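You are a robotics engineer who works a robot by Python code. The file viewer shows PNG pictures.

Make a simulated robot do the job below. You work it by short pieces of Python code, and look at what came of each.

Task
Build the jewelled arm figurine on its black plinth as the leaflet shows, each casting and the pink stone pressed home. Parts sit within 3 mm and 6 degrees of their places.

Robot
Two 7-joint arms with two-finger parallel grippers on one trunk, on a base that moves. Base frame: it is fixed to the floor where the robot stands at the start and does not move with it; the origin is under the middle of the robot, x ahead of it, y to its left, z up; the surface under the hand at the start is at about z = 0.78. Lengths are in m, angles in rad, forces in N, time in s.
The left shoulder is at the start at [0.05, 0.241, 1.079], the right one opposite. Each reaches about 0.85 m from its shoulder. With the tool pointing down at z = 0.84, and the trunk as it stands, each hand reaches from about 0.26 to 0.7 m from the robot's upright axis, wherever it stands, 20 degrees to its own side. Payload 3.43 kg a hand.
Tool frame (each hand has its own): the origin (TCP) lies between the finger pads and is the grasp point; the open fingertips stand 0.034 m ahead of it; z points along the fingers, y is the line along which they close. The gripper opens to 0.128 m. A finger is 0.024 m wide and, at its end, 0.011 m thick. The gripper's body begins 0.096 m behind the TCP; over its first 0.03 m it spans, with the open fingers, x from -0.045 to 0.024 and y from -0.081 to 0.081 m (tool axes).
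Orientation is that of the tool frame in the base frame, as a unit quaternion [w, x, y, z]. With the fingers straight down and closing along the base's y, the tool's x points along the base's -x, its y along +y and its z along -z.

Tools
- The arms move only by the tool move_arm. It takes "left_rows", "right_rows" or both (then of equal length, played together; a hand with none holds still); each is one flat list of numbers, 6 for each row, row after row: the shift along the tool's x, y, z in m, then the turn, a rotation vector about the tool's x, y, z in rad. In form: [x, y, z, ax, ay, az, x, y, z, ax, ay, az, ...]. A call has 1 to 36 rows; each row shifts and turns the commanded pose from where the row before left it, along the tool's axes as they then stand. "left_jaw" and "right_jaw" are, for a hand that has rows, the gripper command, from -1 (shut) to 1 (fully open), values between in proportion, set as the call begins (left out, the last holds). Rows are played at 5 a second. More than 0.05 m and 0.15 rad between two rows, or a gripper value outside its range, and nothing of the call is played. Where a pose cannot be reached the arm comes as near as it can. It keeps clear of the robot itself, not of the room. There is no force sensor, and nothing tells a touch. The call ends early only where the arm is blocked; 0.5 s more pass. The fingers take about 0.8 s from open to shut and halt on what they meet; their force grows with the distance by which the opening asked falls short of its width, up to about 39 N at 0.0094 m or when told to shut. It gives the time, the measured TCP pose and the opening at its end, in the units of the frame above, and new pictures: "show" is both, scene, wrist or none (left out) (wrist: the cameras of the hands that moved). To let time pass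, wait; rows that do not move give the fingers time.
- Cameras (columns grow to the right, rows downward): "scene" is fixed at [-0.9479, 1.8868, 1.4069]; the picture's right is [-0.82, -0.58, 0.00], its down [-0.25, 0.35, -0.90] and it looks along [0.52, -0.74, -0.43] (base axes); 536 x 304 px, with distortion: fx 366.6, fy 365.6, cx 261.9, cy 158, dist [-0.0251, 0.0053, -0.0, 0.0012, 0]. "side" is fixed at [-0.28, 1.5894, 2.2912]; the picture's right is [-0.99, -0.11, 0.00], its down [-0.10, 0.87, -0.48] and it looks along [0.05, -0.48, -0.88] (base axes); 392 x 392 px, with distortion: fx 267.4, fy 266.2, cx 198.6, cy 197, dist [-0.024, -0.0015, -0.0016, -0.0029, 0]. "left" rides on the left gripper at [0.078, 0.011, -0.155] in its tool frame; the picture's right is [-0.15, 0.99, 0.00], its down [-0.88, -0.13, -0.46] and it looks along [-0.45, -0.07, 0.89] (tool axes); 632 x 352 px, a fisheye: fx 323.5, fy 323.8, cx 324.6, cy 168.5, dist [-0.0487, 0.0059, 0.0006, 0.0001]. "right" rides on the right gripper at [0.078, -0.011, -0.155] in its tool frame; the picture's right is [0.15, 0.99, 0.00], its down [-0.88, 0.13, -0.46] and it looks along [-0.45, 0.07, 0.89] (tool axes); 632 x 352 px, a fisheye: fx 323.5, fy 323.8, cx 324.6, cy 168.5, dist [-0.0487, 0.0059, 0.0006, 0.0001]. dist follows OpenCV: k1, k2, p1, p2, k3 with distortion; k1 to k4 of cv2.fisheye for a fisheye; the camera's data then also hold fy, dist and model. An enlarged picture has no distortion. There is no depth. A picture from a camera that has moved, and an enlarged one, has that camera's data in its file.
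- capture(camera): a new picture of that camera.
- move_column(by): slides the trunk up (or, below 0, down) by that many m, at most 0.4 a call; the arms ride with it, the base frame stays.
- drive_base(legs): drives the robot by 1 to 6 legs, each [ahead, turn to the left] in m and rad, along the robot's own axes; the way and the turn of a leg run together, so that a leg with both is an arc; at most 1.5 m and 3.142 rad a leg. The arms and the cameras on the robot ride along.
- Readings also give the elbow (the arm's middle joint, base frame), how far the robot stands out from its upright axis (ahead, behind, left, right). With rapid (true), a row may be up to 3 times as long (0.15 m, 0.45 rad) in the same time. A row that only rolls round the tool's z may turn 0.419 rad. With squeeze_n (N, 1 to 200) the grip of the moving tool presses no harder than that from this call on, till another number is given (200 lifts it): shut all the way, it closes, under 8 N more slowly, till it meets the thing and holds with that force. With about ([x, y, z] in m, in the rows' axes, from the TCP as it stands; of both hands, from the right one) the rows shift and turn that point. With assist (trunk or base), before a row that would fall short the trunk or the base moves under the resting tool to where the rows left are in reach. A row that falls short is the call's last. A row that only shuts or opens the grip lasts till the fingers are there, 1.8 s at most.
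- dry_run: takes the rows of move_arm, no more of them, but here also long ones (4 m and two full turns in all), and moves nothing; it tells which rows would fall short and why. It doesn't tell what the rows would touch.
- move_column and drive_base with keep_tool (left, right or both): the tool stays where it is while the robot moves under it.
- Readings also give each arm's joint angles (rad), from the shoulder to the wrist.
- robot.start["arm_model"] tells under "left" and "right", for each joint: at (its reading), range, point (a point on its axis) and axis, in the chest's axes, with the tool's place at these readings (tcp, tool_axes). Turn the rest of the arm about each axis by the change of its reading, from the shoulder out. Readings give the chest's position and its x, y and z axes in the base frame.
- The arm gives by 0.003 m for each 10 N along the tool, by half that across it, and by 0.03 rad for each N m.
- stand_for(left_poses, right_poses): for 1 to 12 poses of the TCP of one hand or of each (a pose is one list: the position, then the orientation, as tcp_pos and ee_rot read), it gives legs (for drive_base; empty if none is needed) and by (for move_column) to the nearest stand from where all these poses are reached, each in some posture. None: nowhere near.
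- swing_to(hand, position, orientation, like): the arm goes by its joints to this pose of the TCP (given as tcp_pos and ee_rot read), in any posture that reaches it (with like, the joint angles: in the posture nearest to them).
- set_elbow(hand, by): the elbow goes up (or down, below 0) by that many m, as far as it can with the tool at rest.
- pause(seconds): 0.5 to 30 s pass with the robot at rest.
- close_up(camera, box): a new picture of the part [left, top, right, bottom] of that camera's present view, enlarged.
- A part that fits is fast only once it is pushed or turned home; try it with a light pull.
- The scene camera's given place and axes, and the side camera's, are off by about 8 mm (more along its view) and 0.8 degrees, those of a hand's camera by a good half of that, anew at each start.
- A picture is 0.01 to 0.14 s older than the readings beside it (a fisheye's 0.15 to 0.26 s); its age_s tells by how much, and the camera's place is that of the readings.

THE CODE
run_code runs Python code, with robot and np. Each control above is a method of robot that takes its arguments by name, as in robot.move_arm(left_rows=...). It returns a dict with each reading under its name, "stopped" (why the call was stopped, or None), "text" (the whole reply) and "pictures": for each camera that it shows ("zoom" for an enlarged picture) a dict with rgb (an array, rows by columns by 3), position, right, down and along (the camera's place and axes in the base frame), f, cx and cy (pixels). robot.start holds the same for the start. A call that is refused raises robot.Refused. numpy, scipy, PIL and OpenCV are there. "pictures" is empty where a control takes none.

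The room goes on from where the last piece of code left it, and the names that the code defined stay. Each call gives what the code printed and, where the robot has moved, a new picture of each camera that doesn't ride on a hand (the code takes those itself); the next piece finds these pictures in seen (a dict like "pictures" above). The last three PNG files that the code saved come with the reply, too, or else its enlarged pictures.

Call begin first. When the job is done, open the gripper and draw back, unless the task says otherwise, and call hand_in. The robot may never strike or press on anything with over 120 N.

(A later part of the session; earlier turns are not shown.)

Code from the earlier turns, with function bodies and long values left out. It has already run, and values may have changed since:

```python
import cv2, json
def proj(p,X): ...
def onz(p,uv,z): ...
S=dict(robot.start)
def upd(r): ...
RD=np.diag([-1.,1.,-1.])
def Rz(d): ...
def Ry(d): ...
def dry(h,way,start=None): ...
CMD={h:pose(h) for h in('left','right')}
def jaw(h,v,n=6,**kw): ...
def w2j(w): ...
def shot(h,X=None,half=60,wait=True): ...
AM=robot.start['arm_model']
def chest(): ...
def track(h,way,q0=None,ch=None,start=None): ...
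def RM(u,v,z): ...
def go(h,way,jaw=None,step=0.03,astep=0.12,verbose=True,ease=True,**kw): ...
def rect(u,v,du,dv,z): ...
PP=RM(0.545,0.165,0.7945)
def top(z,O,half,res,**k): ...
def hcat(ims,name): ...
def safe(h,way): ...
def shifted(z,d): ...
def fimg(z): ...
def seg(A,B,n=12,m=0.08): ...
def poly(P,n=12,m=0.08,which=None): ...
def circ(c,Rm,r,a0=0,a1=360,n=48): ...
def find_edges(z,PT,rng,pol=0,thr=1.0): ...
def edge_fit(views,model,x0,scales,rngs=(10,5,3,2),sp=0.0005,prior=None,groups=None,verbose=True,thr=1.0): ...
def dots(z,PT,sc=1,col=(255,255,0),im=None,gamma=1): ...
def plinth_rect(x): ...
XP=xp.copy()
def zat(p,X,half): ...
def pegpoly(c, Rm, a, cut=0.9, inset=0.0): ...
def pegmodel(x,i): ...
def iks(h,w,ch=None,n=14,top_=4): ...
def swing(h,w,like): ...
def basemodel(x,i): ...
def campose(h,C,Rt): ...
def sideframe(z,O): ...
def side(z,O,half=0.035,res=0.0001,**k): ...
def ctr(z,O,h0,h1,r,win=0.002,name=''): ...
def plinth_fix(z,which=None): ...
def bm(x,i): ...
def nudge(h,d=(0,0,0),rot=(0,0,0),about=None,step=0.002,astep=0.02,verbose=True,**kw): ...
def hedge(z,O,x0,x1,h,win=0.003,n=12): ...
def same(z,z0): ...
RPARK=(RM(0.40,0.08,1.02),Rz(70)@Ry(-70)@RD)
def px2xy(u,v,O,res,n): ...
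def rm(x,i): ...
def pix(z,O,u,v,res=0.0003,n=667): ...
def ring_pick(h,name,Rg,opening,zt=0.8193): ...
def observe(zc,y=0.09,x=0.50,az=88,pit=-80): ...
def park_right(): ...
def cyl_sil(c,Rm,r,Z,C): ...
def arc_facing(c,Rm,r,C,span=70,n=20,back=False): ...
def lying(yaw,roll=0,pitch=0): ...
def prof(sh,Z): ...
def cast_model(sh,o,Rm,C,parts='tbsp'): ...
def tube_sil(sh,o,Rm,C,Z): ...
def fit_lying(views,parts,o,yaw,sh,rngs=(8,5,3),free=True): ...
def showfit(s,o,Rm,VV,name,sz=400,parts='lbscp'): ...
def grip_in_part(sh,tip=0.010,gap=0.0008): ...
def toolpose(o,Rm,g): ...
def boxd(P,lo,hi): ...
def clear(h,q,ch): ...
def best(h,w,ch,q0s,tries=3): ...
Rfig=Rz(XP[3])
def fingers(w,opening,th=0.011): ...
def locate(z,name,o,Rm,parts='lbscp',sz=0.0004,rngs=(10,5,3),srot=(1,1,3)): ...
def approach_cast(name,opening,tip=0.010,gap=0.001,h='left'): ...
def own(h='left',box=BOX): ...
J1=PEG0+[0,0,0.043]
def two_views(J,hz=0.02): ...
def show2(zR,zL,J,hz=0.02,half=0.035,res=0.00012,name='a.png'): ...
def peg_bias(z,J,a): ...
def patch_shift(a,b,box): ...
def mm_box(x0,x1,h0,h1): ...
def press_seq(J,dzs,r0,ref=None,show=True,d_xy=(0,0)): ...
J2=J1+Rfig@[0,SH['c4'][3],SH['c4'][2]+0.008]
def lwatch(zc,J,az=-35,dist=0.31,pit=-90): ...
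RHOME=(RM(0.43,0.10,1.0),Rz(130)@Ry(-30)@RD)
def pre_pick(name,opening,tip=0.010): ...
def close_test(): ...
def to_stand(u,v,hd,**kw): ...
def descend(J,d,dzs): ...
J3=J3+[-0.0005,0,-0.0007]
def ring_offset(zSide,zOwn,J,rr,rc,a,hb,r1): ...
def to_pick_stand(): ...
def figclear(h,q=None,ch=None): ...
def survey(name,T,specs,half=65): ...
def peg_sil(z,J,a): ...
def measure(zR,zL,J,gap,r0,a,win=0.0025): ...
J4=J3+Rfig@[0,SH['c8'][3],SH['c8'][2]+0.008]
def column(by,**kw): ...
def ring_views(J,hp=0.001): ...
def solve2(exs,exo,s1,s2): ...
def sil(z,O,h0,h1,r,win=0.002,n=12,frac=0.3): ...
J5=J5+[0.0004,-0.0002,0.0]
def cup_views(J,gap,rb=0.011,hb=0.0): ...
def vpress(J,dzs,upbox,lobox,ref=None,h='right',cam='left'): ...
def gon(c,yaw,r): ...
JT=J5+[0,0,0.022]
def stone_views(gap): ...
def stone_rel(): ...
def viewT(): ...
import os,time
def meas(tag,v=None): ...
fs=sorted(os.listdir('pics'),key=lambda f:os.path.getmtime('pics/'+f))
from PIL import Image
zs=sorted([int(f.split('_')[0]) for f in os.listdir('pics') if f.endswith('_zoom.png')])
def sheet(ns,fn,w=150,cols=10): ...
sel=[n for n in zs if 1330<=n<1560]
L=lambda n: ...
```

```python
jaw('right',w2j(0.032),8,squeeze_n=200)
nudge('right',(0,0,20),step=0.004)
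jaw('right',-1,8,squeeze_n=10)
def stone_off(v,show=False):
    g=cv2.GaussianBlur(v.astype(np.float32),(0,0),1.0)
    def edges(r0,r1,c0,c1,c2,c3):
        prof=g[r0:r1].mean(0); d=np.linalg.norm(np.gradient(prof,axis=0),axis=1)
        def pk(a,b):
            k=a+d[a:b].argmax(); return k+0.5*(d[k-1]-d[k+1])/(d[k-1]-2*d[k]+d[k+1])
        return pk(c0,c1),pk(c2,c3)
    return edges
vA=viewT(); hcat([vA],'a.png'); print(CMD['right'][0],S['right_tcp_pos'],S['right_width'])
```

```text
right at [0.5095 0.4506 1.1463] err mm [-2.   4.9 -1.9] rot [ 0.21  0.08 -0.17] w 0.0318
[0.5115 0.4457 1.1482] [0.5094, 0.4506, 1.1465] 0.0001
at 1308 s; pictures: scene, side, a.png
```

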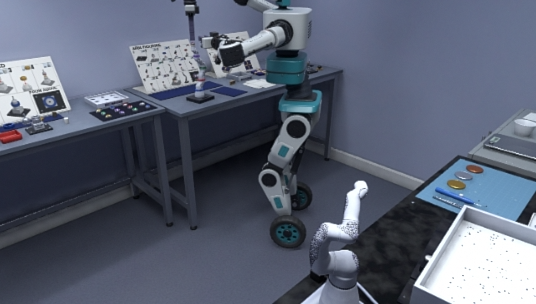

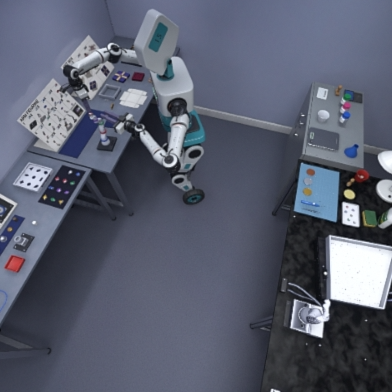

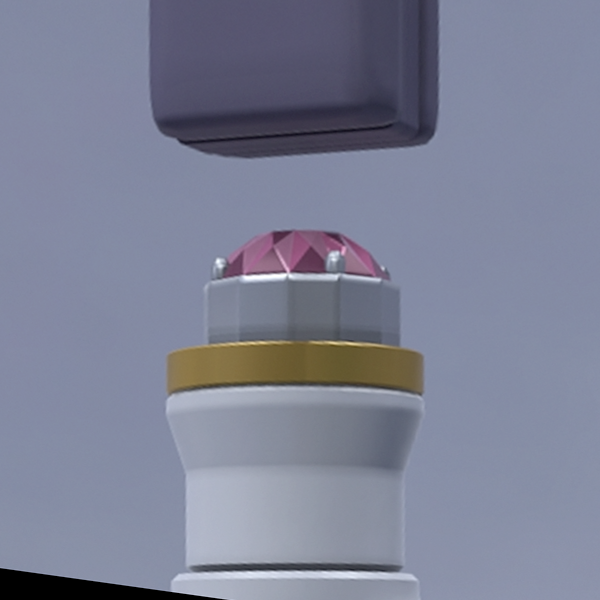

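```python
def soff(v):
    g=cv2.GaussianBlur(v.astype(np.float32),(0,0),1.0)
    fg=patch_shift(vA,v,mm_box(-15,15,-18,-4.8)); dy=int(round(-fg[1]*10)); dx=int(round(fg[0]*10))
    def ed(r0,r1,a,b):
        prof=g[r0+dy:r1+dy].mean(0); d=np.linalg.norm(np.gradient(prof,axis=0),axis=1); k=a+dx+d[a+dx:b+dx].argmax()
        return k+0.5*(d[k-1]-d[k+1])/(d[k-1]-2*d[k]+d[k+1])
    s=(ed(300,335,185,215),ed(300,335,385,412)); r=(ed(360,385,158,177),ed(360,385,414,434))
    st=patch_shift(vA,v,mm_box(-11,11,-2,4.5))
    return 'off-centre %.2f (stone w %.1f, rim w %.1f)  stone-fig %s fig %s'%((sum(s)-sum(r))/20,(s[1]-s[0])/10,(r[1]-r[0])/10,np.round(st-fg,2),np.round(fg,2))
print(soff(vA))
ims=[]
for d in ((0.7,-1.5,-5),(0,0,-2),(0,0,-1.5),(0,0,-1.5),(0,0,-1.5)):
    nudge('right',d,step=0.001,verbose=False); v=viewT(); ims.append(v[130:420,150:450]); print(d,soff(v),np.round(CMD['right'][0],4),S['right_tcp_pos'])
hcat(ims,'a.png')
```

```text
off-centre 0.87 (stone w 19.2, rim w 25.6)  stone-fig [0. 0.] fig [-0. -0.]
(0.7, -1.5, -5) off-centre 0.87 (stone w 19.2, rim w 25.6)  stone-fig [-0.01 -0.  ] fig [ 0.01 -0.  ] [0.5122 0.4442 1.1432] [0.5114, 0.4466, 1.1423]
(0, 0, -2) off-centre 0.87 (stone w 19.2, rim w 25.6)  stone-fig [-0.01 -0.  ] fig [0.01 0.03] [0.5122 0.4442 1.1412] [0.5125, 0.4467, 1.1403]
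(0, 0, -1.5) off-centre 0.88 (stone w 19.2, rim w 25.7)  stone-fig [-0. -0.] fig [-0.05 -0.01] [0.5122 0.4442 1.1397] [0.5114, 0.4463, 1.1406]
(0, 0, -1.5) off-centre 0.92 (stone w 19.2, rim w 25.7)  stone-fig [ 0.04 -0.11] fig [-0.06 -0.06] [0.5122 0.4442 1.1382] [0.5105, 0.4465, 1.1382]
(0, 0, -1.5) off-centre 0.22 (stone w 19.2, rim w 25.6)  stone-fig [-0.67  0.14] fig [ 0.05 -0.04] [0.5122 0.4442 1.1367] [0.5099, 0.4465, 1.1387]
at 1320 s; pictures: scene, side, a.png
```

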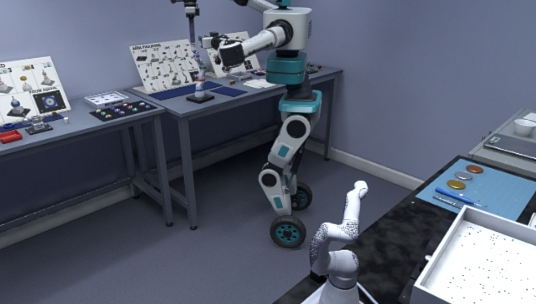

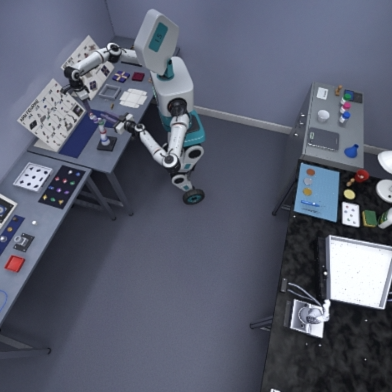

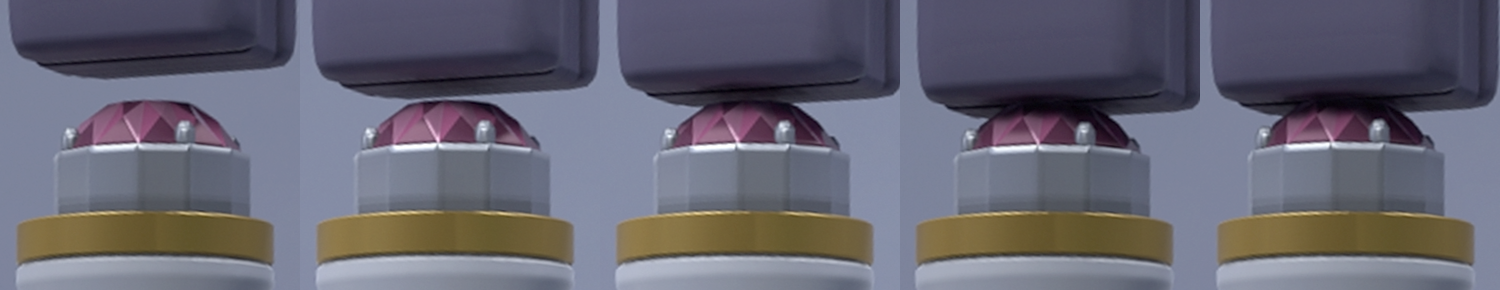

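```python
ims=[]
for d in ((0,0,-0.8),(0,0,8),(0,0,10)):
    nudge('right',d,step=0.002,verbose=False); v=viewT(); ims.append(v[130:420,150:450]); print(d,soff(v),np.round(CMD['right'][0],4),S['right_tcp_pos'])
vB=v
hcat([vA[130:420,150:450]]+ims,'a.png')
```

```text
(0, 0, -0.8) off-centre 0.22 (stone w 19.2, rim w 25.6)  stone-fig [-0.67  0.14] fig [-0.06 -0.14] [0.5122 0.4442 1.1359] [0.5097, 0.4466, 1.1386]
(0, 0, 8) off-centre 0.21 (stone w 19.2, rim w 25.6)  stone-fig [-0.67  0.15] fig [-0.06  0.08] [0.5122 0.4442 1.1439] [0.5125, 0.4471, 1.1438]
(0, 0, 10) off-centre 0.21 (stone w 19.2, rim w 25.6)  stone-fig [-0.69  0.15] fig [0.01 0.04] [0.5122 0.4442 1.1539] [0.5126, 0.4466, 1.1539]
at 1327 s; pictures: scene, side, a.png
```

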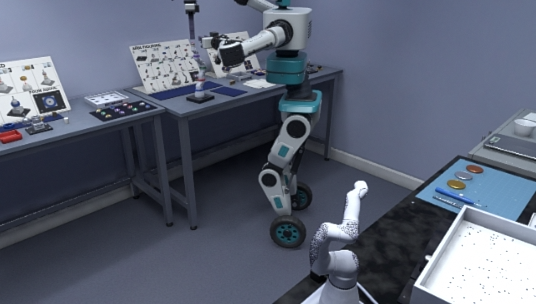

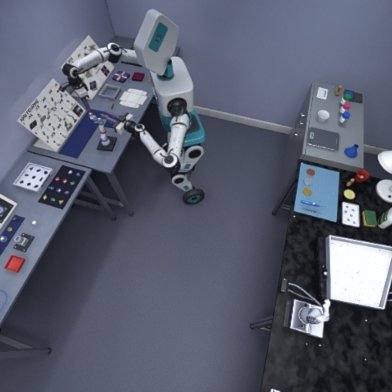

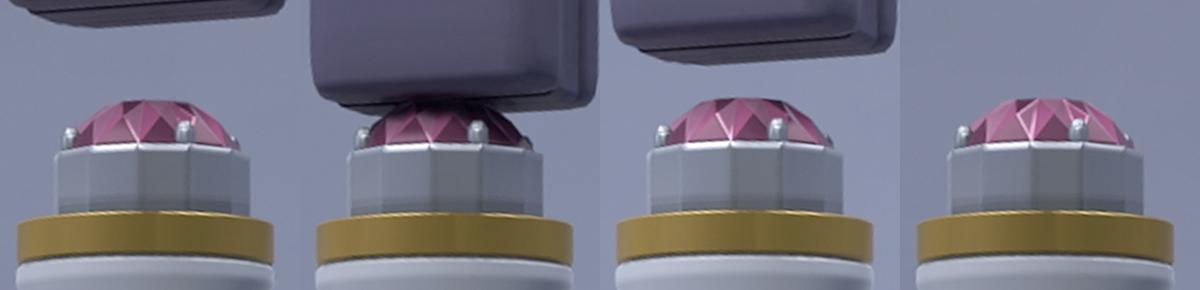

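```python
import json
ls=sorted([int(f.split('_')[0]) for f in os.listdir('pics') if f.endswith('_left.png')]); print([n for n in ls if 1580<n<1712], ls[-3:])
pn=shot('left')
old=np.array(Image.open('pics/%d_left.png'%max(n for n in ls if n<1669)).convert('RGB')); new=pn['rgb']
def sub_shift(a,b,u,r=(14,10)):
    k=4; A,B=[cv2.resize(cv2.cvtColor(i,cv2.COLOR_RGB2GRAY).astype(np.float32),None,fx=k,fy=k,interpolation=cv2.INTER_CUBIC) for i in (a,b)]
    x,y=(np.asarray(u)*k).astype(int); return patch_shift(*[np.repeat(np.clip(i,0,255).astype(np.uint8)[...,None],3,2) for i in (A,B)],[x-r[0]*k,y-r[1]*k,x+r[0]*k,y+r[1]*k])*10/k
for nm,X in (('plinth',[0.46,0.47,0.795]),('J1',J1),('J2',J2),('J3',J3),('J4',J4),('J5',J5-[0,0,0.004]),('cup',J5+[0,0,0.013])):
    u=proj(pn,np.array(X))[0]; 
    try: print(nm,np.round(u),np.round(sub_shift(old,new,u,(16,6) if nm in('J5','cup') else (18,10)),2))
    except Exception as e: print(nm,np.round(u),'n/a')
hcat([old[::-1,::-1],new[::-1,::-1]],'a.png')
z=shot('left',JT,60); o=L(1669)
print(json.load(open('pics/1669_zoom.json')))
hcat([o[::-1,::-1],z['rgb'][::-1,::-1]],'b.png')
```

```text
[1582, 1588, 1618, 1624, 1630, 1637, 1643, 1649, 1655, 1659, 1668, 1673, 1677, 1681, 1685, 1689, 1693, 1702, 1706, 1710] [1821, 1825, 1829]
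plinth [ 277. -230.] [  -0. -352.]
J1 [ 269. -167.] [  -0.01 -352.01]
J2 [ 255. -123.] [  -0.   -351.97]
J3 [246. -66.] [  -0.21 -352.01]
J4 [295. -11.] n/a
J5 [321.  22.] [ 0.02 -0.03]
cup [323.  40.] [0.   0.02]
{'position': [0.2404, 0.5667, 1.0611], 'right': [0.3986, 0.9058, 0.1431], 'down': [-0.4669, 0.0661, 0.8818], 'along': [0.7893, -0.4184, 0.4494], 'f': 2163.0, 'cx': 306.2, 'cy': 1135.3, 'age_s': 0.182}
at 1328 s; pictures: scene, side, a.png, b.png
```

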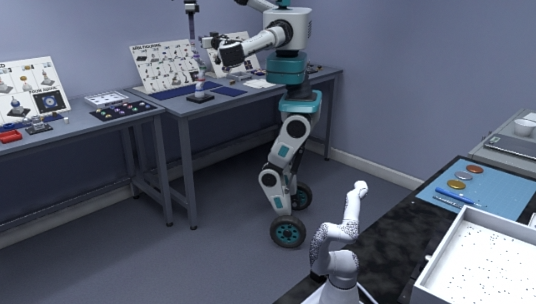

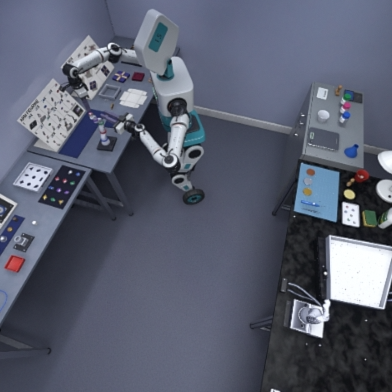

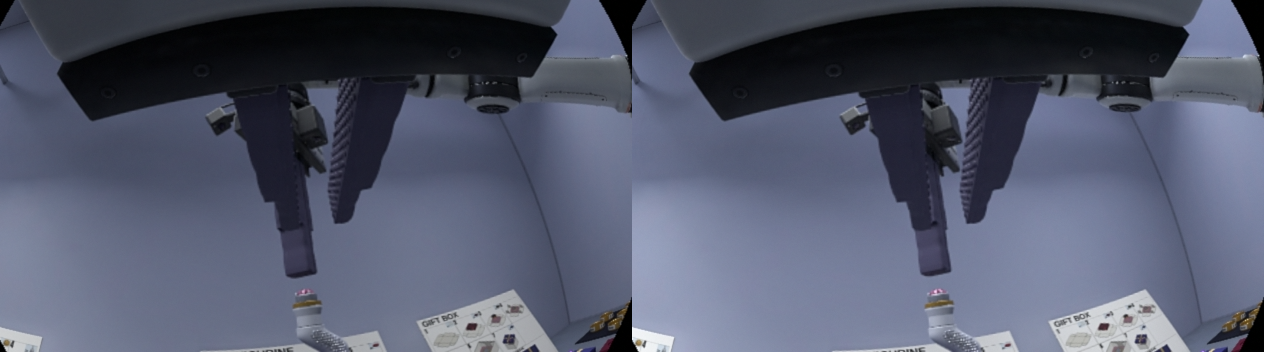

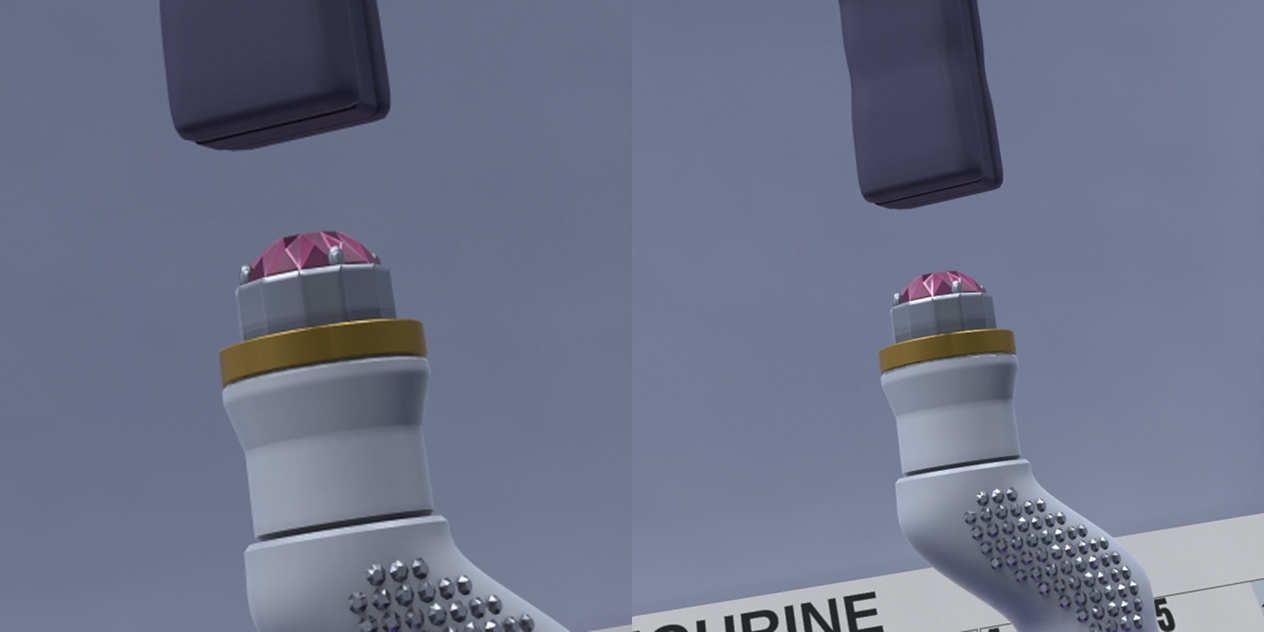

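```python
p,Rm=CMD['right']
way=[(p+[0,0,0.02],Rm),(p+[-0.03,-0.10,0.02],Rm),(p+[-0.05,-0.22,0.0],Rm)]
print(safe('right',way)); go('right',way,step=0.02); print(S['right_joint angles'],figclear('right'))
print(PP,RHOME,RPARK)
```

```text
True
right at [0.4608 0.2256 1.1529] err mm [-1.4  1.4 -1. ] rot [ 0.15 -0.06 -0.07] w 0.0001
[2.295, 0.742, -1.88, 1.744, -1.025, 1.684, 0.592] (0.224, 0.206)
[0.5662 0.0609 0.7945] (array([0.4411, 0.0184, 1.    ]), array([[ 0.5567, -0.766 , -0.3214],
       [-0.6634, -0.6428,  0.383 ],
       [-0.5   ,  0.    , -0.866 ]])) (array([0.4079, 0.0043, 1.02  ]), array([[-0.117 , -0.9397,  0.3214],
       [-0.3214,  0.342 ,  0.883 ],
       [-0.9397,  0.    , -0.342 ]]))
at 1334 s; pictures: scene, side
```

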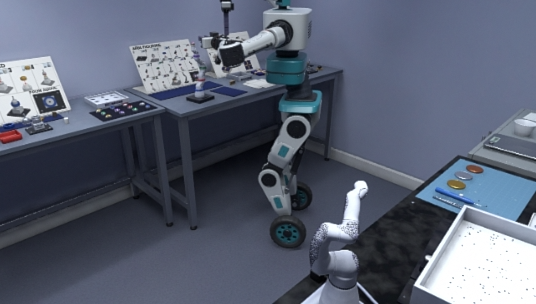

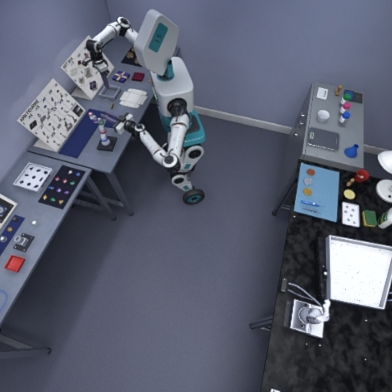

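```python
SLOT=np.array(XP[:3])+Rfig@np.array([-0.0403,0.0005,0]); print('slot',SLOT)
def RP(th,yaw=-1.48): return Rz(yaw)@Ry(-th)@RD@Rz(180)
def tcp_for(T,R): return np.asarray(T)-0.034*R[:,2]
c0,Rc0=chest()
for dz in (0,-0.1):
  ch=(c0+[0,0,dz],Rc0)
  for th in (32,40):
    R_=RP(th)
    for nm,T in (('pick',[PP[0]+0.007,PP[1],0.798]),('slot',[SLOT[0]+0.007,SLOT[1],0.8095])):
        w=(tcp_for(T,R_),R_); print(dz,th,nm)
        for q in iks('right',w,ch,n=10,top_=3): print('       clear',clear('right',q,ch),figclear('right',q,ch))
```

```text
slot [0.4648 0.4282 0.7999]
0 32 pick
   0.42 [ 0.55  1.28 -1.    2.09  0.56 -1.18 -1.75] elbow [ 0.34 -0.14  1.1 ]
   0.29 [ 0.63  1.29 -1.09  2.09 -2.57  1.17  1.41] elbow [ 0.34 -0.14  1.11]
       clear (0.274, 0.157) (0.243, 0.223)
       clear (0.274, 0.157) (0.243, 0.223)
0 32 slot
   0.48 [ 1.42  0.08 -1.89  1.58 -2.24  1.5   2.08] elbow [0.38 0.24 1.14]
   0.4 [ 1.29  0.11 -1.74  1.58  0.77 -1.6  -1.15] elbow [0.38 0.22 1.1 ]
       clear (0.228, 0.168) (0.054, 0.016)
       clear (0.22, 0.168) (0.054, 0.016)
0 40 pick
   0.36 [ 0.38  1.27 -0.94  2.15  0.3  -1.18 -1.62] elbow [ 0.32 -0.14  1.09]
       clear (0.25, 0.143) (0.244, 0.223)
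0 40 slot
   0.42 [ 1.4   0.02 -1.95  1.6  -2.36  1.58  2.19] elbow [0.37 0.25 1.13]
   0.31 [ 1.22  0.07 -1.75  1.6   0.58 -1.7  -1.11] elbow [0.36 0.23 1.08]
       clear (0.214, 0.155) (0.073, 0.043)
       clear (0.205, 0.155) (0.073, 0.043)
-0.1 32 pick
   0.29 [ 0.94  1.4  -1.12  2.23 -2.3   1.33  1.33] elbow [ 0.34 -0.15  1.05]
   0.29 [ 0.78  1.39 -0.95  2.23  0.83 -1.35 -1.84] elbow [ 0.34 -0.15  1.05]
   0.29 [-0.66  2.01  0.26  2.23 -2.22  0.96  1.66] elbow [ 0.36 -0.11  1.18]
       clear (0.271, 0.157) (0.243, 0.223)
       clear (0.271, 0.157) (0.243, 0.223)
       clear (0.271, 0.157) (0.243, 0.223)
-0.1 32 slot
   0.49 [ 1.73  0.08 -1.9   1.69 -1.95  1.5   2.09] elbow [0.38 0.24 1.13]
   0.4 [ 1.62  0.11 -1.78  1.69  1.09 -1.61 -1.1 ] elbow [0.39 0.23 1.1 ]
       clear (0.235, 0.168) (0.054, 0.016)
       clear (0.237, 0.168) (0.054, 0.016)
-0.1 40 pick
   0.2 [ 0.75  1.42 -1.05  2.32 -2.55  1.3   1.45] elbow [ 0.33 -0.15  1.05]
   0.2 [ 0.58  1.4  -0.85  2.32  0.59 -1.32 -1.72] elbow [ 0.33 -0.16  1.04]
   0.2 [-0.74  1.95  0.27  2.32 -2.52  1.05  1.83] elbow [ 0.36 -0.12  1.16]
       clear (0.242, 0.143) (0.244, 0.223)
       clear (0.242, 0.143) (0.244, 0.223)
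       clear (0.242, 0.143) (0.244, 0.223)
-0.1 40 slot
   0.42 [ 1.71  0.03 -1.93  1.73 -2.08  1.59  2.2 ] elbow [0.37 0.25 1.12]
   0.34 [ 1.62  0.06 -1.85  1.73  0.98 -1.67 -0.99] elbow [0.38 0.24 1.1 ]
       clear (0.219, 0.155) (0.073, 0.043)
       clear (0.219, 0.155) (0.073, 0.043)
at 1334 s; pictures: none, as the robot has not moved
```

```python
p,Rm=CMD['left']; SH=np.array([-0.056,0.492,p[2]])
way=[(SH+Rz(a)@(p-SH)+[0,0,-0.0],Rz(a)@Rm) for a in (12,24,36)]
print(safe('left',way)); go('left',way,step=0.025); print(S['left_joint angles'],S['left_elbow'])
p,Rm=CMD['right']; way=[(np.array([0.46,0.03,1.13]),Rm)]
assert safe('right',way); go('right',way,step=0.025); print(S['right_joint angles'])
R40=RP(40,-1.4); w=(np.array([0.50,0.04,1.02]),R40)
qs=iks('right',w,n=14,top_=4)
```

```text
True
left at [0.293  0.7496 1.138 ] err mm [-0.1  0.4  0.5] rot [-0.27  0.22 -0.07] w 0.0199
[1.154, 1.831, -1.435, 2.452, -0.606, -0.513, 2.096] [-0.2243, 0.7497, 1.2168]
right at [0.4587 0.0326 1.1296] err mm [-1.3  2.6 -0.4] rot [ 0.26 -0.02 -0.07] w 0.0001
[2.396, 1.347, -1.895, 1.97, -1.208, 1.939, 0.304]
at 1342 s; pictures: scene, side
```

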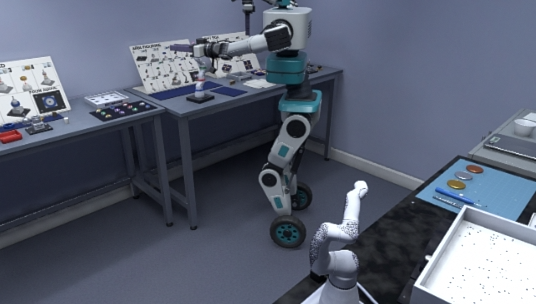

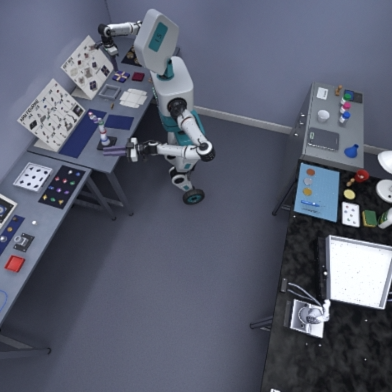

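```python
print(np.round(AM['right']['range'],2).tolist())
for P_ in ([0.56,0.08,0.95],[0.58,0.10,1.0],[0.55,0.06,0.90],[0.60,0.06,1.02]):
    print(P_); iks('right',(np.array(P_),R40),n=14,top_=3)
```

```text
[[-1.15, 2.97], [-0.4, 2.57], [-2.57, 2.57], [0.03, 2.51], [-2.86, 2.86], [-2.01, 2.01], [-3.0, 3.0]]
[0.56, 0.08, 0.95]
   0.21 [ 0.94  1.37 -1.13  2.3  -2.47  1.38  1.42] elbow [ 0.34 -0.14  1.15]
   0.21 [ 0.8   1.35 -0.98  2.3   0.66 -1.4  -1.74] elbow [ 0.34 -0.14  1.14]
   0.21 [-0.71  2.03  0.33  2.3  -2.41  1.05  1.83] elbow [ 0.36 -0.1   1.29]
[0.58, 0.1, 1.0]
   0.27 [ 1.26  1.3  -1.27  2.24 -2.32  1.47  1.37] elbow [ 0.37 -0.12  1.17]
   0.27 [ 1.17  1.29 -1.17  2.24  0.81 -1.49 -1.79] elbow [ 0.36 -0.12  1.16]
   0.27 [-0.61  2.12  0.39  2.24 -2.18  1.04  1.73] elbow [ 0.36 -0.08  1.32]
[0.55, 0.06, 0.9]
   0.23 [ 0.64  1.41 -1.03  2.29 -2.63  1.25  1.49] elbow [ 0.33 -0.15  1.14]
   0.22 [ 0.49  1.39 -0.85  2.29  0.5  -1.27 -1.69] elbow [ 0.33 -0.15  1.14]
   0.08 [ 0.23 -0.32  0.56  2.29 -0.24 -1.6   2.81] elbow [0.14 0.19 0.91]
[0.6, 0.06, 1.02]
   0.33 [ 1.2   1.4  -1.14  2.18 -2.23  1.4   1.22] elbow [ 0.34 -0.14  1.17]
   0.33 [ 1.07  1.39 -1.    2.18  0.9  -1.42 -1.94] elbow [ 0.34 -0.14  1.17]
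   0.33 [-0.41  2.01  0.25  2.18 -2.1   1.    1.51] elbow [ 0.34 -0.12  1.31]
at 1342 s; pictures: none, as the robot has not moved
```

```python
Tp=np.array([PP[0]+0.007,PP[1],0.798]); Ts=np.array([SLOT[0]+0.007,SLOT[1],0.8095])
Pp,Ps=tcp_for(Tp,R40),tcp_for(Ts,R40)
way=[(np.array([0.53,0.05,1.06]),RP(22,15)),(np.array([0.56,0.06,0.97]),R40),(Pp+[0,0,0.06],R40),(Pp,R40),(Pp+[0,0,0.03],R40),(np.array([0.47,0.17,0.86]),R40),(np.array([0.43,0.30,0.87]),R40),(Ps+[-0.02,0,0.035],R40),(Ps,R40)]
print(dry('right',way,CMD['right'])[:600])
for o in track('right',way): print(None if o is None else (o[0],np.round(o[1],2),clear('right',o[1],chest()),figclear('right',o[1])))
```

```text
every row is in reach
(0.36, array([ 1.35,  1.49, -1.03,  2.15, -1.68,  1.58,  0.78]), (0.299, 0.4), (0.335, 0.305))
(0.19, array([ 0.83,  1.45, -0.96,  2.32, -2.4 ,  1.35,  1.36]), (0.251, 0.289), (0.263, 0.232))
(0.18, array([ 0.48,  1.36, -0.89,  2.26, -2.68,  1.25,  1.47]), (0.243, 0.203), (0.245, 0.223))
None
(0.09, array([ 0.38,  1.31, -0.86,  2.21, -2.77,  1.21,  1.48]), (0.246, 0.173), (0.244, 0.223))
None
(0.27, array([ 1.43,  0.4 , -1.96,  2.15, -2.46,  1.74,  2.29]), (0.144, 0.19), (0.108, 0.092))
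(0.39, array([ 1.51, -0.  , -1.97,  1.7 , -2.25,  1.61,  2.26]), (0.194, 0.192), (0.091, 0.063))
(0.43, array([ 1.4 ,  0.03, -1.96,  1.6 , -2.37,  1.57,  2.19]), (0.213, 0.155), (0.073, 0.043))
at 1342 s; pictures: scene, side
```

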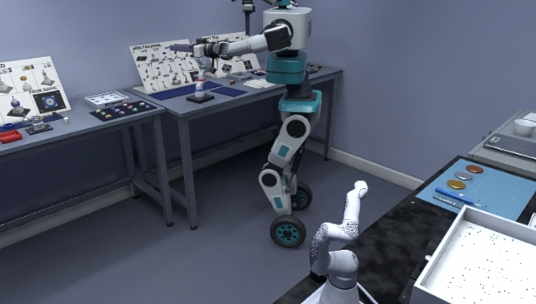

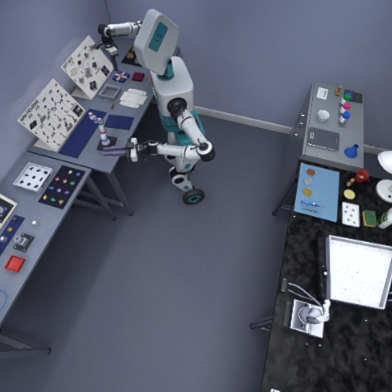

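```python
go('right',way[:2]+[(Pp+[-0.0,0,0.07],R40)],jaw=w2j(0.072),step=0.02,squeeze_n=200); print(S['right_joint angles'],S['right_elbow'])
z=shot('right',[PP[0],PP[1],0.795],60)
hcat([z['rgb'],top(z,[PP[0],PP[1],0.8038],0.05,0.1/632,grid=0.01)],'a.png'); Image.fromarray(z['full']['rgb']).save('b.png')
```

```text
right at [0.5513 0.0628 0.8945] err mm [-0.   1.3  0.5] rot [-0.14  0.12 -0.23] w 0.0713
[1.738, 1.381, -2.197, 2.281, -2.613, 1.168, 1.665] [0.321, -0.1997, 1.1845]
at 1349 s; pictures: scene, side, a.png, b.png
```

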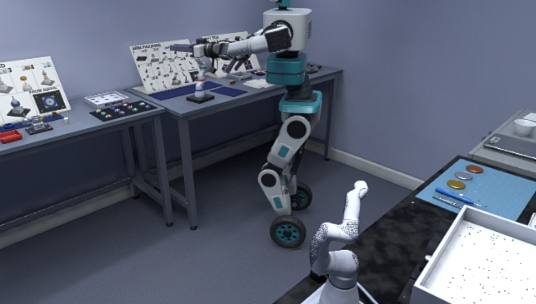

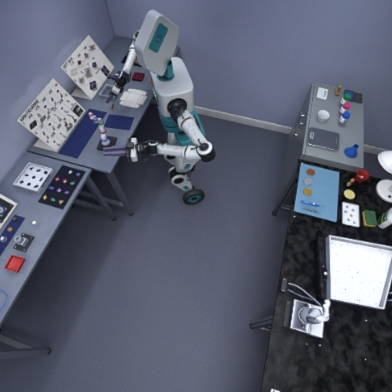

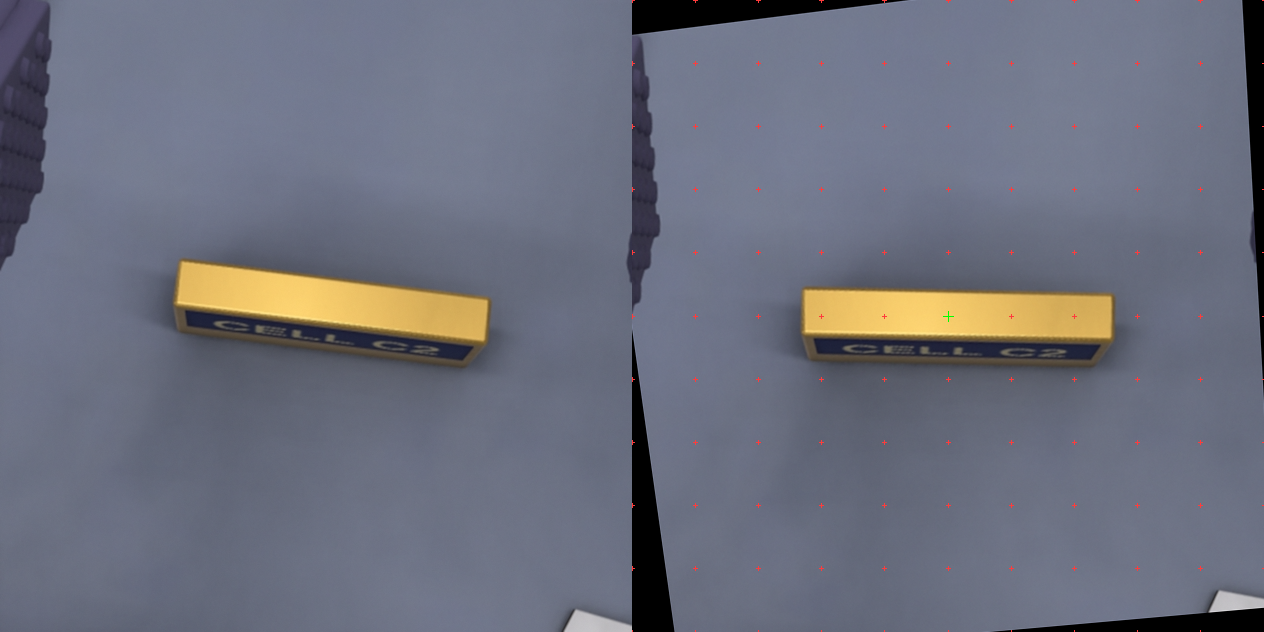

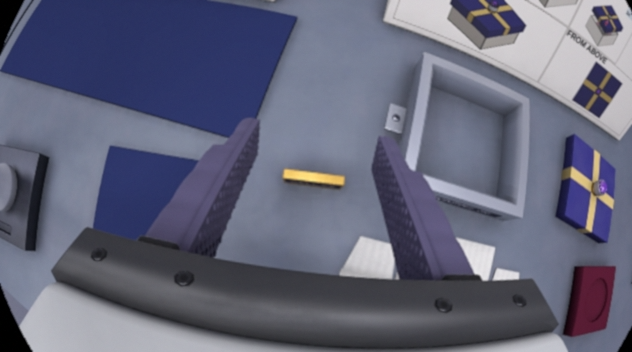

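```python
print('jig corners',[np.round(onz(z['full'],u,0.812),3) for u in ([424,55],[404,185],[526,211])])
def plate_rect(x,zt=0.8038,hl=0.02475,ht=0.004):
    Rr=Rz(x[2]); return np.array([np.r_[x[:2],zt]+Rr@[a*ht,b*hl,0] for a,b in ((1,1),(1,-1),(-1,-1),(-1,1))])
xp,_=edge_fit([z],lambda x,i:poly(plate_rect(x),15),[0.5663,0.0592,-1.1],[1e-3,1e-3,1],sp=0,rngs=(6,4,3))
R40=RP(40,xp[2]); Pp=tcp_for([xp[0]+0.007,xp[1],0.7982],R40)
go('right',(Pp+[0,-0.001,0.027],R40),jaw=w2j(0.064),step=0.012)
z=shot('right',[xp[0],xp[1],0.80],75)
xp2,_=edge_fit([z],lambda x,i:poly(plate_rect(x),15),xp,[1e-3,1e-3,1],sp=0,rngs=(8,4,3))
Tn=z['pt']+0.034*z['Rt'][:,2]; print('tip centre',Tn,'tip - plate top centre mm',(Tn-np.r_[xp2[:2],0.8038])*1000,'yaw tool',np.degrees(np.arctan2(z['Rt'][0,1],-z['Rt'][1,1])))
Image.fromarray(z['rgb']).save('a.png'); Image.fromarray(z['full']['rgb']).save('b.png'); print(S['right_joint angles'])
```

```text
jig corners [array([[ 0.695, -0.034,  0.812]]), array([[ 0.566, -0.013,  0.812]]), array([[ 0.552, -0.145,  0.812]])]
fit [ 0.5662  0.0593 -2.4475] med px 1.65 n 54 shift mm []
right at [0.5511 0.0611 0.8504] err mm [-0.3  1.9 -0.8] rot [-0.29  0.13 -0.1 ] w 0.0645
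fit [ 0.5658  0.0585 -1.3168] med px 0.76 n 60 shift mm []
tip centre [0.5715 0.0587 0.8254] tip - plate top centre mm [ 5.7602  0.2928 21.5542] yaw tool -2.4550807372404204
[1.449, 1.323, -2.066, 2.197, -2.766, 1.131, 1.78]
at 1352 s; pictures: scene, side, a.png, b.png
```

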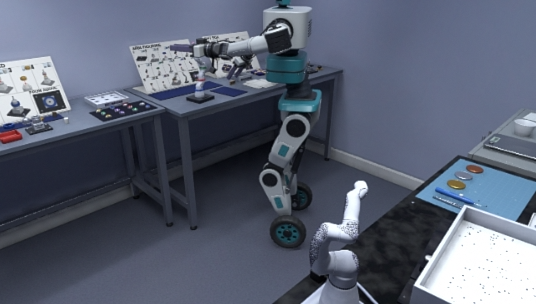

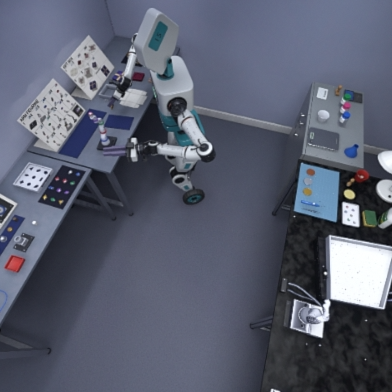

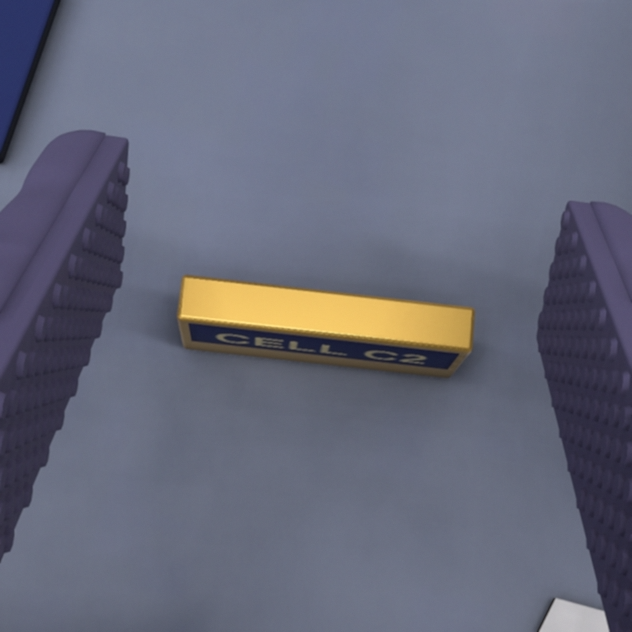

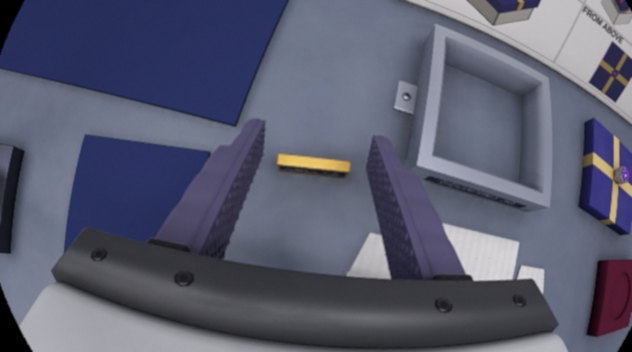

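```python
p,_=CMD['right']; R40=RP(40,-1.3)
Tc=p+0.034*CMD['right'][1][:,2]
go('right',(tcp_for(Tc+[0.0008,0,-0.0268],R40),R40),step=0.006)
z=shot('right',[xp2[0],xp2[1],0.80],85)
xp3,_=edge_fit([z],lambda x,i:poly(plate_rect(x),15),xp2,[1e-3,1e-3,1],sp=0,rngs=(8,4,3))
Tn=z['pt']+0.034*z['Rt'][:,2]; print('tip - plate top centre mm',(Tn-np.r_[xp3[:2],0.8038])*1000,'yaw tool',np.degrees(np.arctan2(z['Rt'][0,1],-z['Rt'][1,1])),S['right_joint angles'])
Image.fromarray(z['rgb']).save('a.png')
```

```text
right at [0.553  0.0596 0.8256] err mm [0.8 0.8 1.2] rot [-0.11  0.12 -0.08] w 0.0645
fit [ 0.5658  0.0592 -1.278 ] med px 0.51 n 53 shift mm []
tip - plate top centre mm [ 7.912   0.5349 -5.2639] yaw tool -1.5072489869979881 [1.381, 1.286, -2.08, 2.135, -2.84, 1.077, 1.829]
at 1355 s; pictures: scene, side, a.png
```

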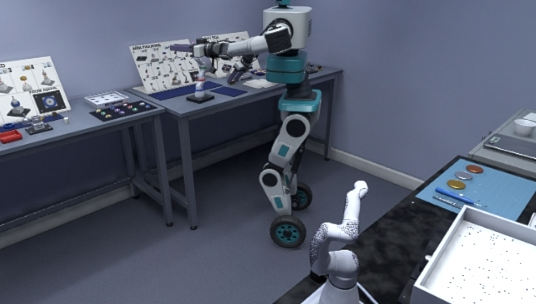

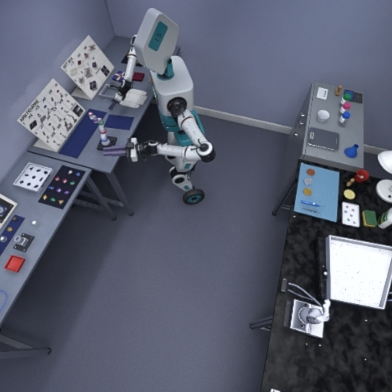

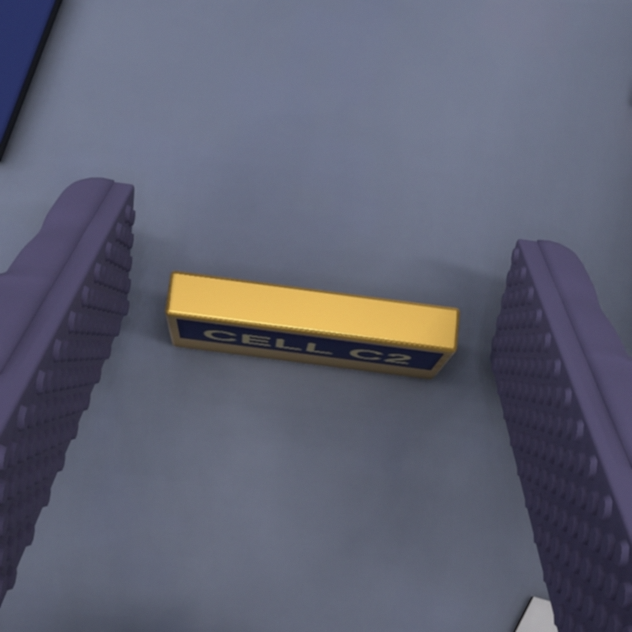

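```python
r=upd(robot.set_elbow(hand='right',by=0.05)); print(r['stopped'],S['right_joint angles'],S['right_elbow'],S['right_tcp_pos'])
z=shot('right',[xp2[0],xp2[1],0.80],85)
xp3,_=edge_fit([z],lambda x,i:poly(plate_rect(x),15),xp3,[1e-3,1e-3,1],sp=0,rngs=(8,4,3))
Tn=z['pt']+0.034*z['Rt'][:,2]; dT=(Tn-np.r_[xp3[:2],0.8038])*1000; print('tip - plate top centre mm',dT,'yaw tool',np.degrees(np.arctan2(z['Rt'][0,1],-z['Rt'][1,1])))
print(CMD['right'][0],z['pt'])
```

```text
None [1.684, 1.175, -2.477, 2.115, -2.866, 1.026, 2.019] [0.3623, -0.1586, 1.2011] [0.5517, 0.0604, 0.8248]
fit [ 0.5657  0.0584 -1.3051] med px 0.60 n 56 shift mm []
tip - plate top centre mm [ 7.7992 -0.0119 -5.1022] yaw tool -1.530430562223054
[0.5522 0.0588 0.8244] [0.5517 0.0591 0.8248]
at 1357 s; pictures: scene, side, 1866_zoom.png
```

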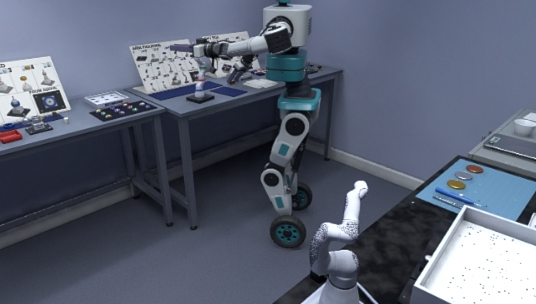

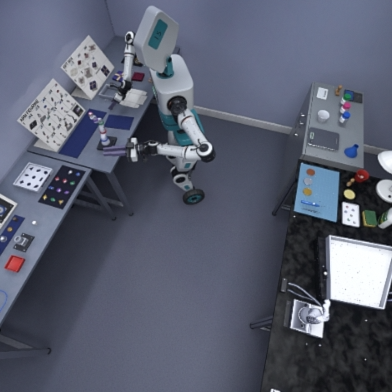

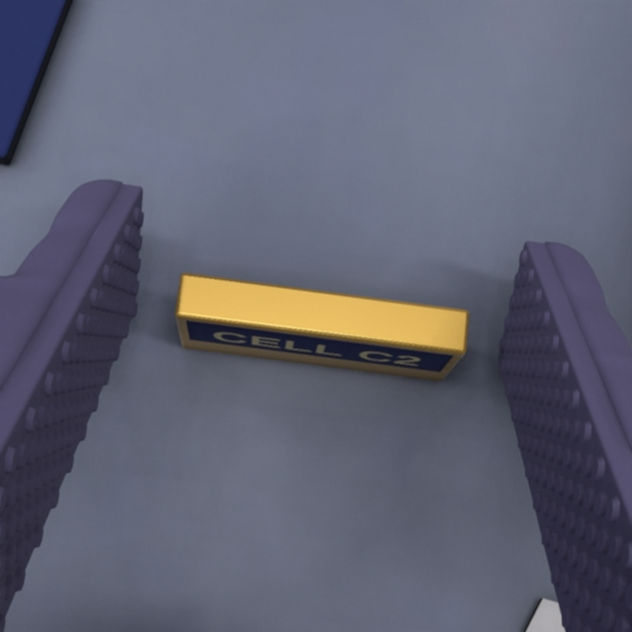

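```python
r=upd(robot.set_elbow(hand='right',by=-0.07)); print(r['stopped'],S['right_joint angles'],S['right_elbow'],S['right_tcp_pos'])
nudge('right',(0,0,-0.6))
z=shot('right',[xp2[0],xp2[1],0.80],85)
xp3,_=edge_fit([z],lambda x,i:poly(plate_rect(x),15),xp3,[1e-3,1e-3,1],sp=0,rngs=(8,4,3))
Tn=z['pt']+0.034*z['Rt'][:,2]; dT=(Tn-np.r_[xp3[:2],0.8038])*1000; print('tip - plate top centre mm',dT)
assert abs(dT[1])<1.6 and 5<dT[0]<10 and -7.5<dT[2]<-4
jaw('right',w2j(0.054),5); jaw('right',-1,8,squeeze_n=35); print('w',S['right_width'])
zg0=shot('right',[xp2[0],xp2[1],0.80],85)
nudge('right',(0,0,15),step=0.004)
zg1=shot('right',[xp2[0],xp2[1],0.815],85)
hcat([zg0['rgb'],zg1['rgb']],'a.png'); print(S['right_joint angles'])
```

```text
None [1.044, 1.3, -1.724, 2.114, -2.862, 1.096, 1.747] [0.3254, -0.1884, 1.147] [0.5518, 0.0599, 0.8251]
right at [0.5532 0.0597 0.8242] err mm [1.  0.9 0.4] rot [-0.11  0.02 -0.08] w 0.0645
fit [ 0.5661  0.0574 -1.2772] med px 0.49 n 50 shift mm []
tip - plate top centre mm [ 7.9472  0.7485 -5.5079]
w 0.0491
right at [0.5528 0.0605 0.8382] err mm [ 0.6  1.7 -0.6] rot [-0.21  0.12 -0.12] w 0.0491
[1.065, 1.323, -1.709, 2.147, -2.829, 1.112, 1.717]
at 1366 s; pictures: scene, side, a.png
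```

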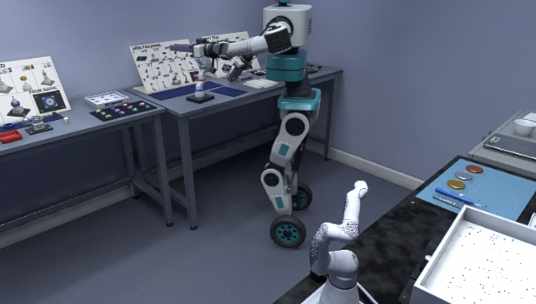

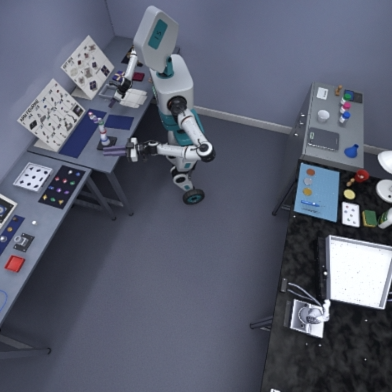

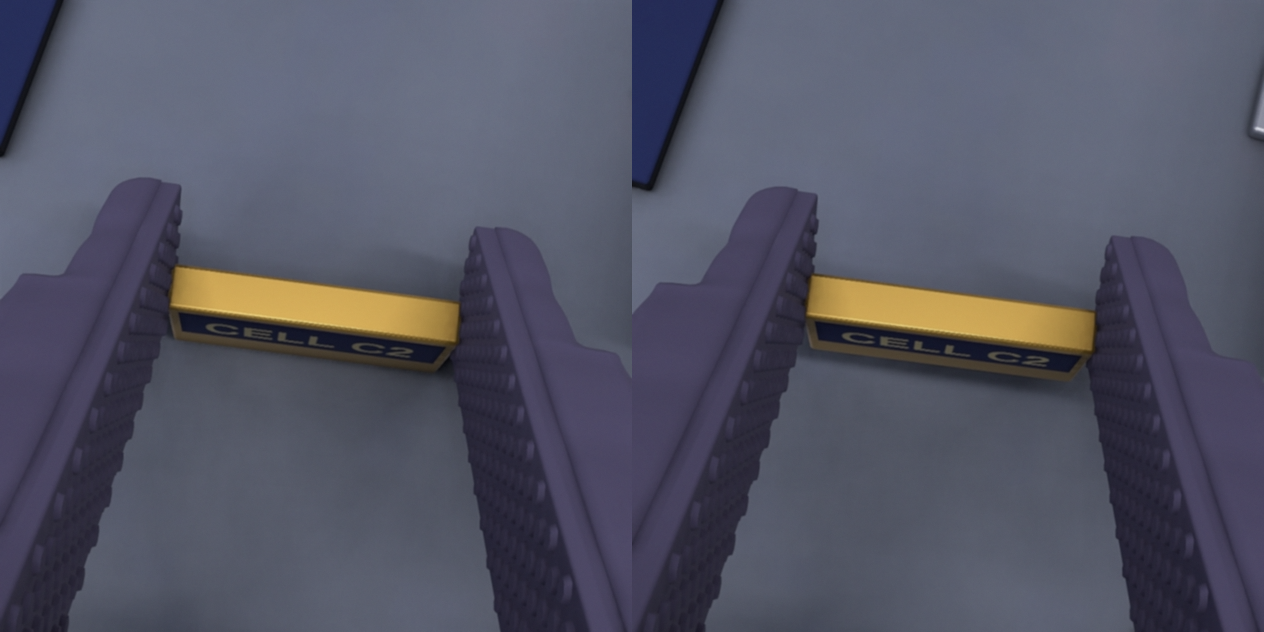

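```python
xg,_=edge_fit([zg0],lambda x,i:poly(plate_rect(x),15,which=[0,2]),xp3,[1e-3,1e-3,1],sp=0,rngs=(8,4,3),prior=lambda x:np.r_[(x[1]-xp3[1])/0.001])
PLT=zg0['Rt'].T@(np.r_[xg[:2],0.8038]-zg0['pt']); PLT[1]=0; RPL=zg0['Rt'].T@Rz(xg[2]); print('plate top centre in tool',PLT*1000)
for mid in ([(0.54,0.13,0.87,10),(0.50,0.21,0.87,15),(0.45,0.29,0.87,10),(0.43,0.36,0.87,2)],[(0.54,0.13,0.87,-10),(0.50,0.21,0.87,-12),(0.45,0.29,0.87,-8),(0.43,0.36,0.87,-2)],[(0.55,0.13,0.875,-1.4),(0.51,0.21,0.875,-1.4),(0.45,0.29,0.875,-1.4),(0.43,0.36,0.87,-1.4)]):
    way=[(CMD['right'][0]+[0,0,0.03],R40)]+[(np.array(m[:3]),RP(40,m[3])) for m in mid]+[(np.array([0.435,0.428,0.865]),RP(40))]
    print(dry('right',way,CMD['right'])[:200])
    for o in track('right',way): print('  ',None if o is None else (o[0],np.round(o[1],2),clear('right',o[1],chest()),figclear('right',o[1])))
```

```text
fit [ 0.5668  0.0574 -1.2154] med px 0.50 n 31 shift mm []
plate top centre in tool [-2.5164  0.     24.6285]
every row is in reach
   (0.1, array([ 0.45,  1.33, -0.94,  2.21, -2.76,  1.2 ,  1.5 ]), (0.247, 0.188), (0.247, 0.226))
   (0.08, array([ 0.5 ,  1.18, -0.97,  2.22, -2.78,  1.23,  1.33]), (0.225, 0.189), (0.197, 0.164))
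   (0.02, array([ 0.78,  0.99, -1.3 ,  2.26, -2.84,  1.4 ,  1.44]), (0.178, 0.189), (0.14, 0.105))
   (0.15, array([ 1.24,  0.61, -1.82,  2.19, -2.71,  1.63,  1.93]), (0.15, 0.189), (0.104, 0.089))
   (0.34, array([ 1.43,  0.23, -1.97,  1.96, -2.43,  1.66,  2.25]), (0.165, 0.19), (0.091, 0.068))
   (0.4, array([ 1.45,  0.  , -1.97,  1.65, -2.31,  1.6 ,  2.24]), (0.199, 0.186), (0.086, 0.058))
every row is in reach
   (0.1, array([ 0.45,  1.33, -0.94,  2.21, -2.76,  1.2 ,  1.5 ]), (0.247, 0.188), (0.247, 0.226))
   (0.12, array([ 0.94,  1.05, -1.42,  2.17, -2.75,  1.54,  1.77]), (0.216, 0.189), (0.166, 0.146))
   (0.26, array([ 1.26,  0.74, -1.79,  2.13, -2.61,  1.7 ,  2.1 ]), (0.188, 0.189), (0.104, 0.074))
   (0.27, array([ 1.41,  0.4 , -1.95,  2.06, -2.45,  1.74,  2.32]), (0.167, 0.189), (0.089, 0.063))
   (0.33, array([ 1.45,  0.19, -1.98,  1.92, -2.37,  1.68,  2.31]), (0.169, 0.19), (0.09, 0.066))
   (0.4, array([ 1.45,  0.  , -1.97,  1.65, -2.31,  1.6 ,  2.24]), (0.199, 0.186), (0.086, 0.058))
every row is in reach
   (0.1, array([ 0.45,  1.33, -0.94,  2.21, -2.76,  1.2 ,  1.5 ]), (0.247, 0.188), (0.247, 0.226))
   (0.1, array([ 0.79,  1.12, -1.24,  2.18, -2.76,  1.41,  1.57]), (0.227, 0.194), (0.178, 0.154))
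   (0.14, array([ 1.13,  0.86, -1.63,  2.18, -2.72,  1.6 ,  1.84]), (0.187, 0.194), (0.115, 0.08))
   (0.3, array([ 1.38,  0.47, -1.92,  2.12, -2.53,  1.71,  2.2 ]), (0.159, 0.194), (0.096, 0.073))
   (0.33, array([ 1.45,  0.2 , -1.98,  1.93, -2.38,  1.68,  2.3 ]), (0.168, 0.19), (0.09, 0.066))
   (0.4, array([ 1.45,  0.  , -1.97,  1.65, -2.31,  1.6 ,  2.24]), (0.199, 0.186), (0.086, 0.058))
at 1366 s; pictures: scene, side
```

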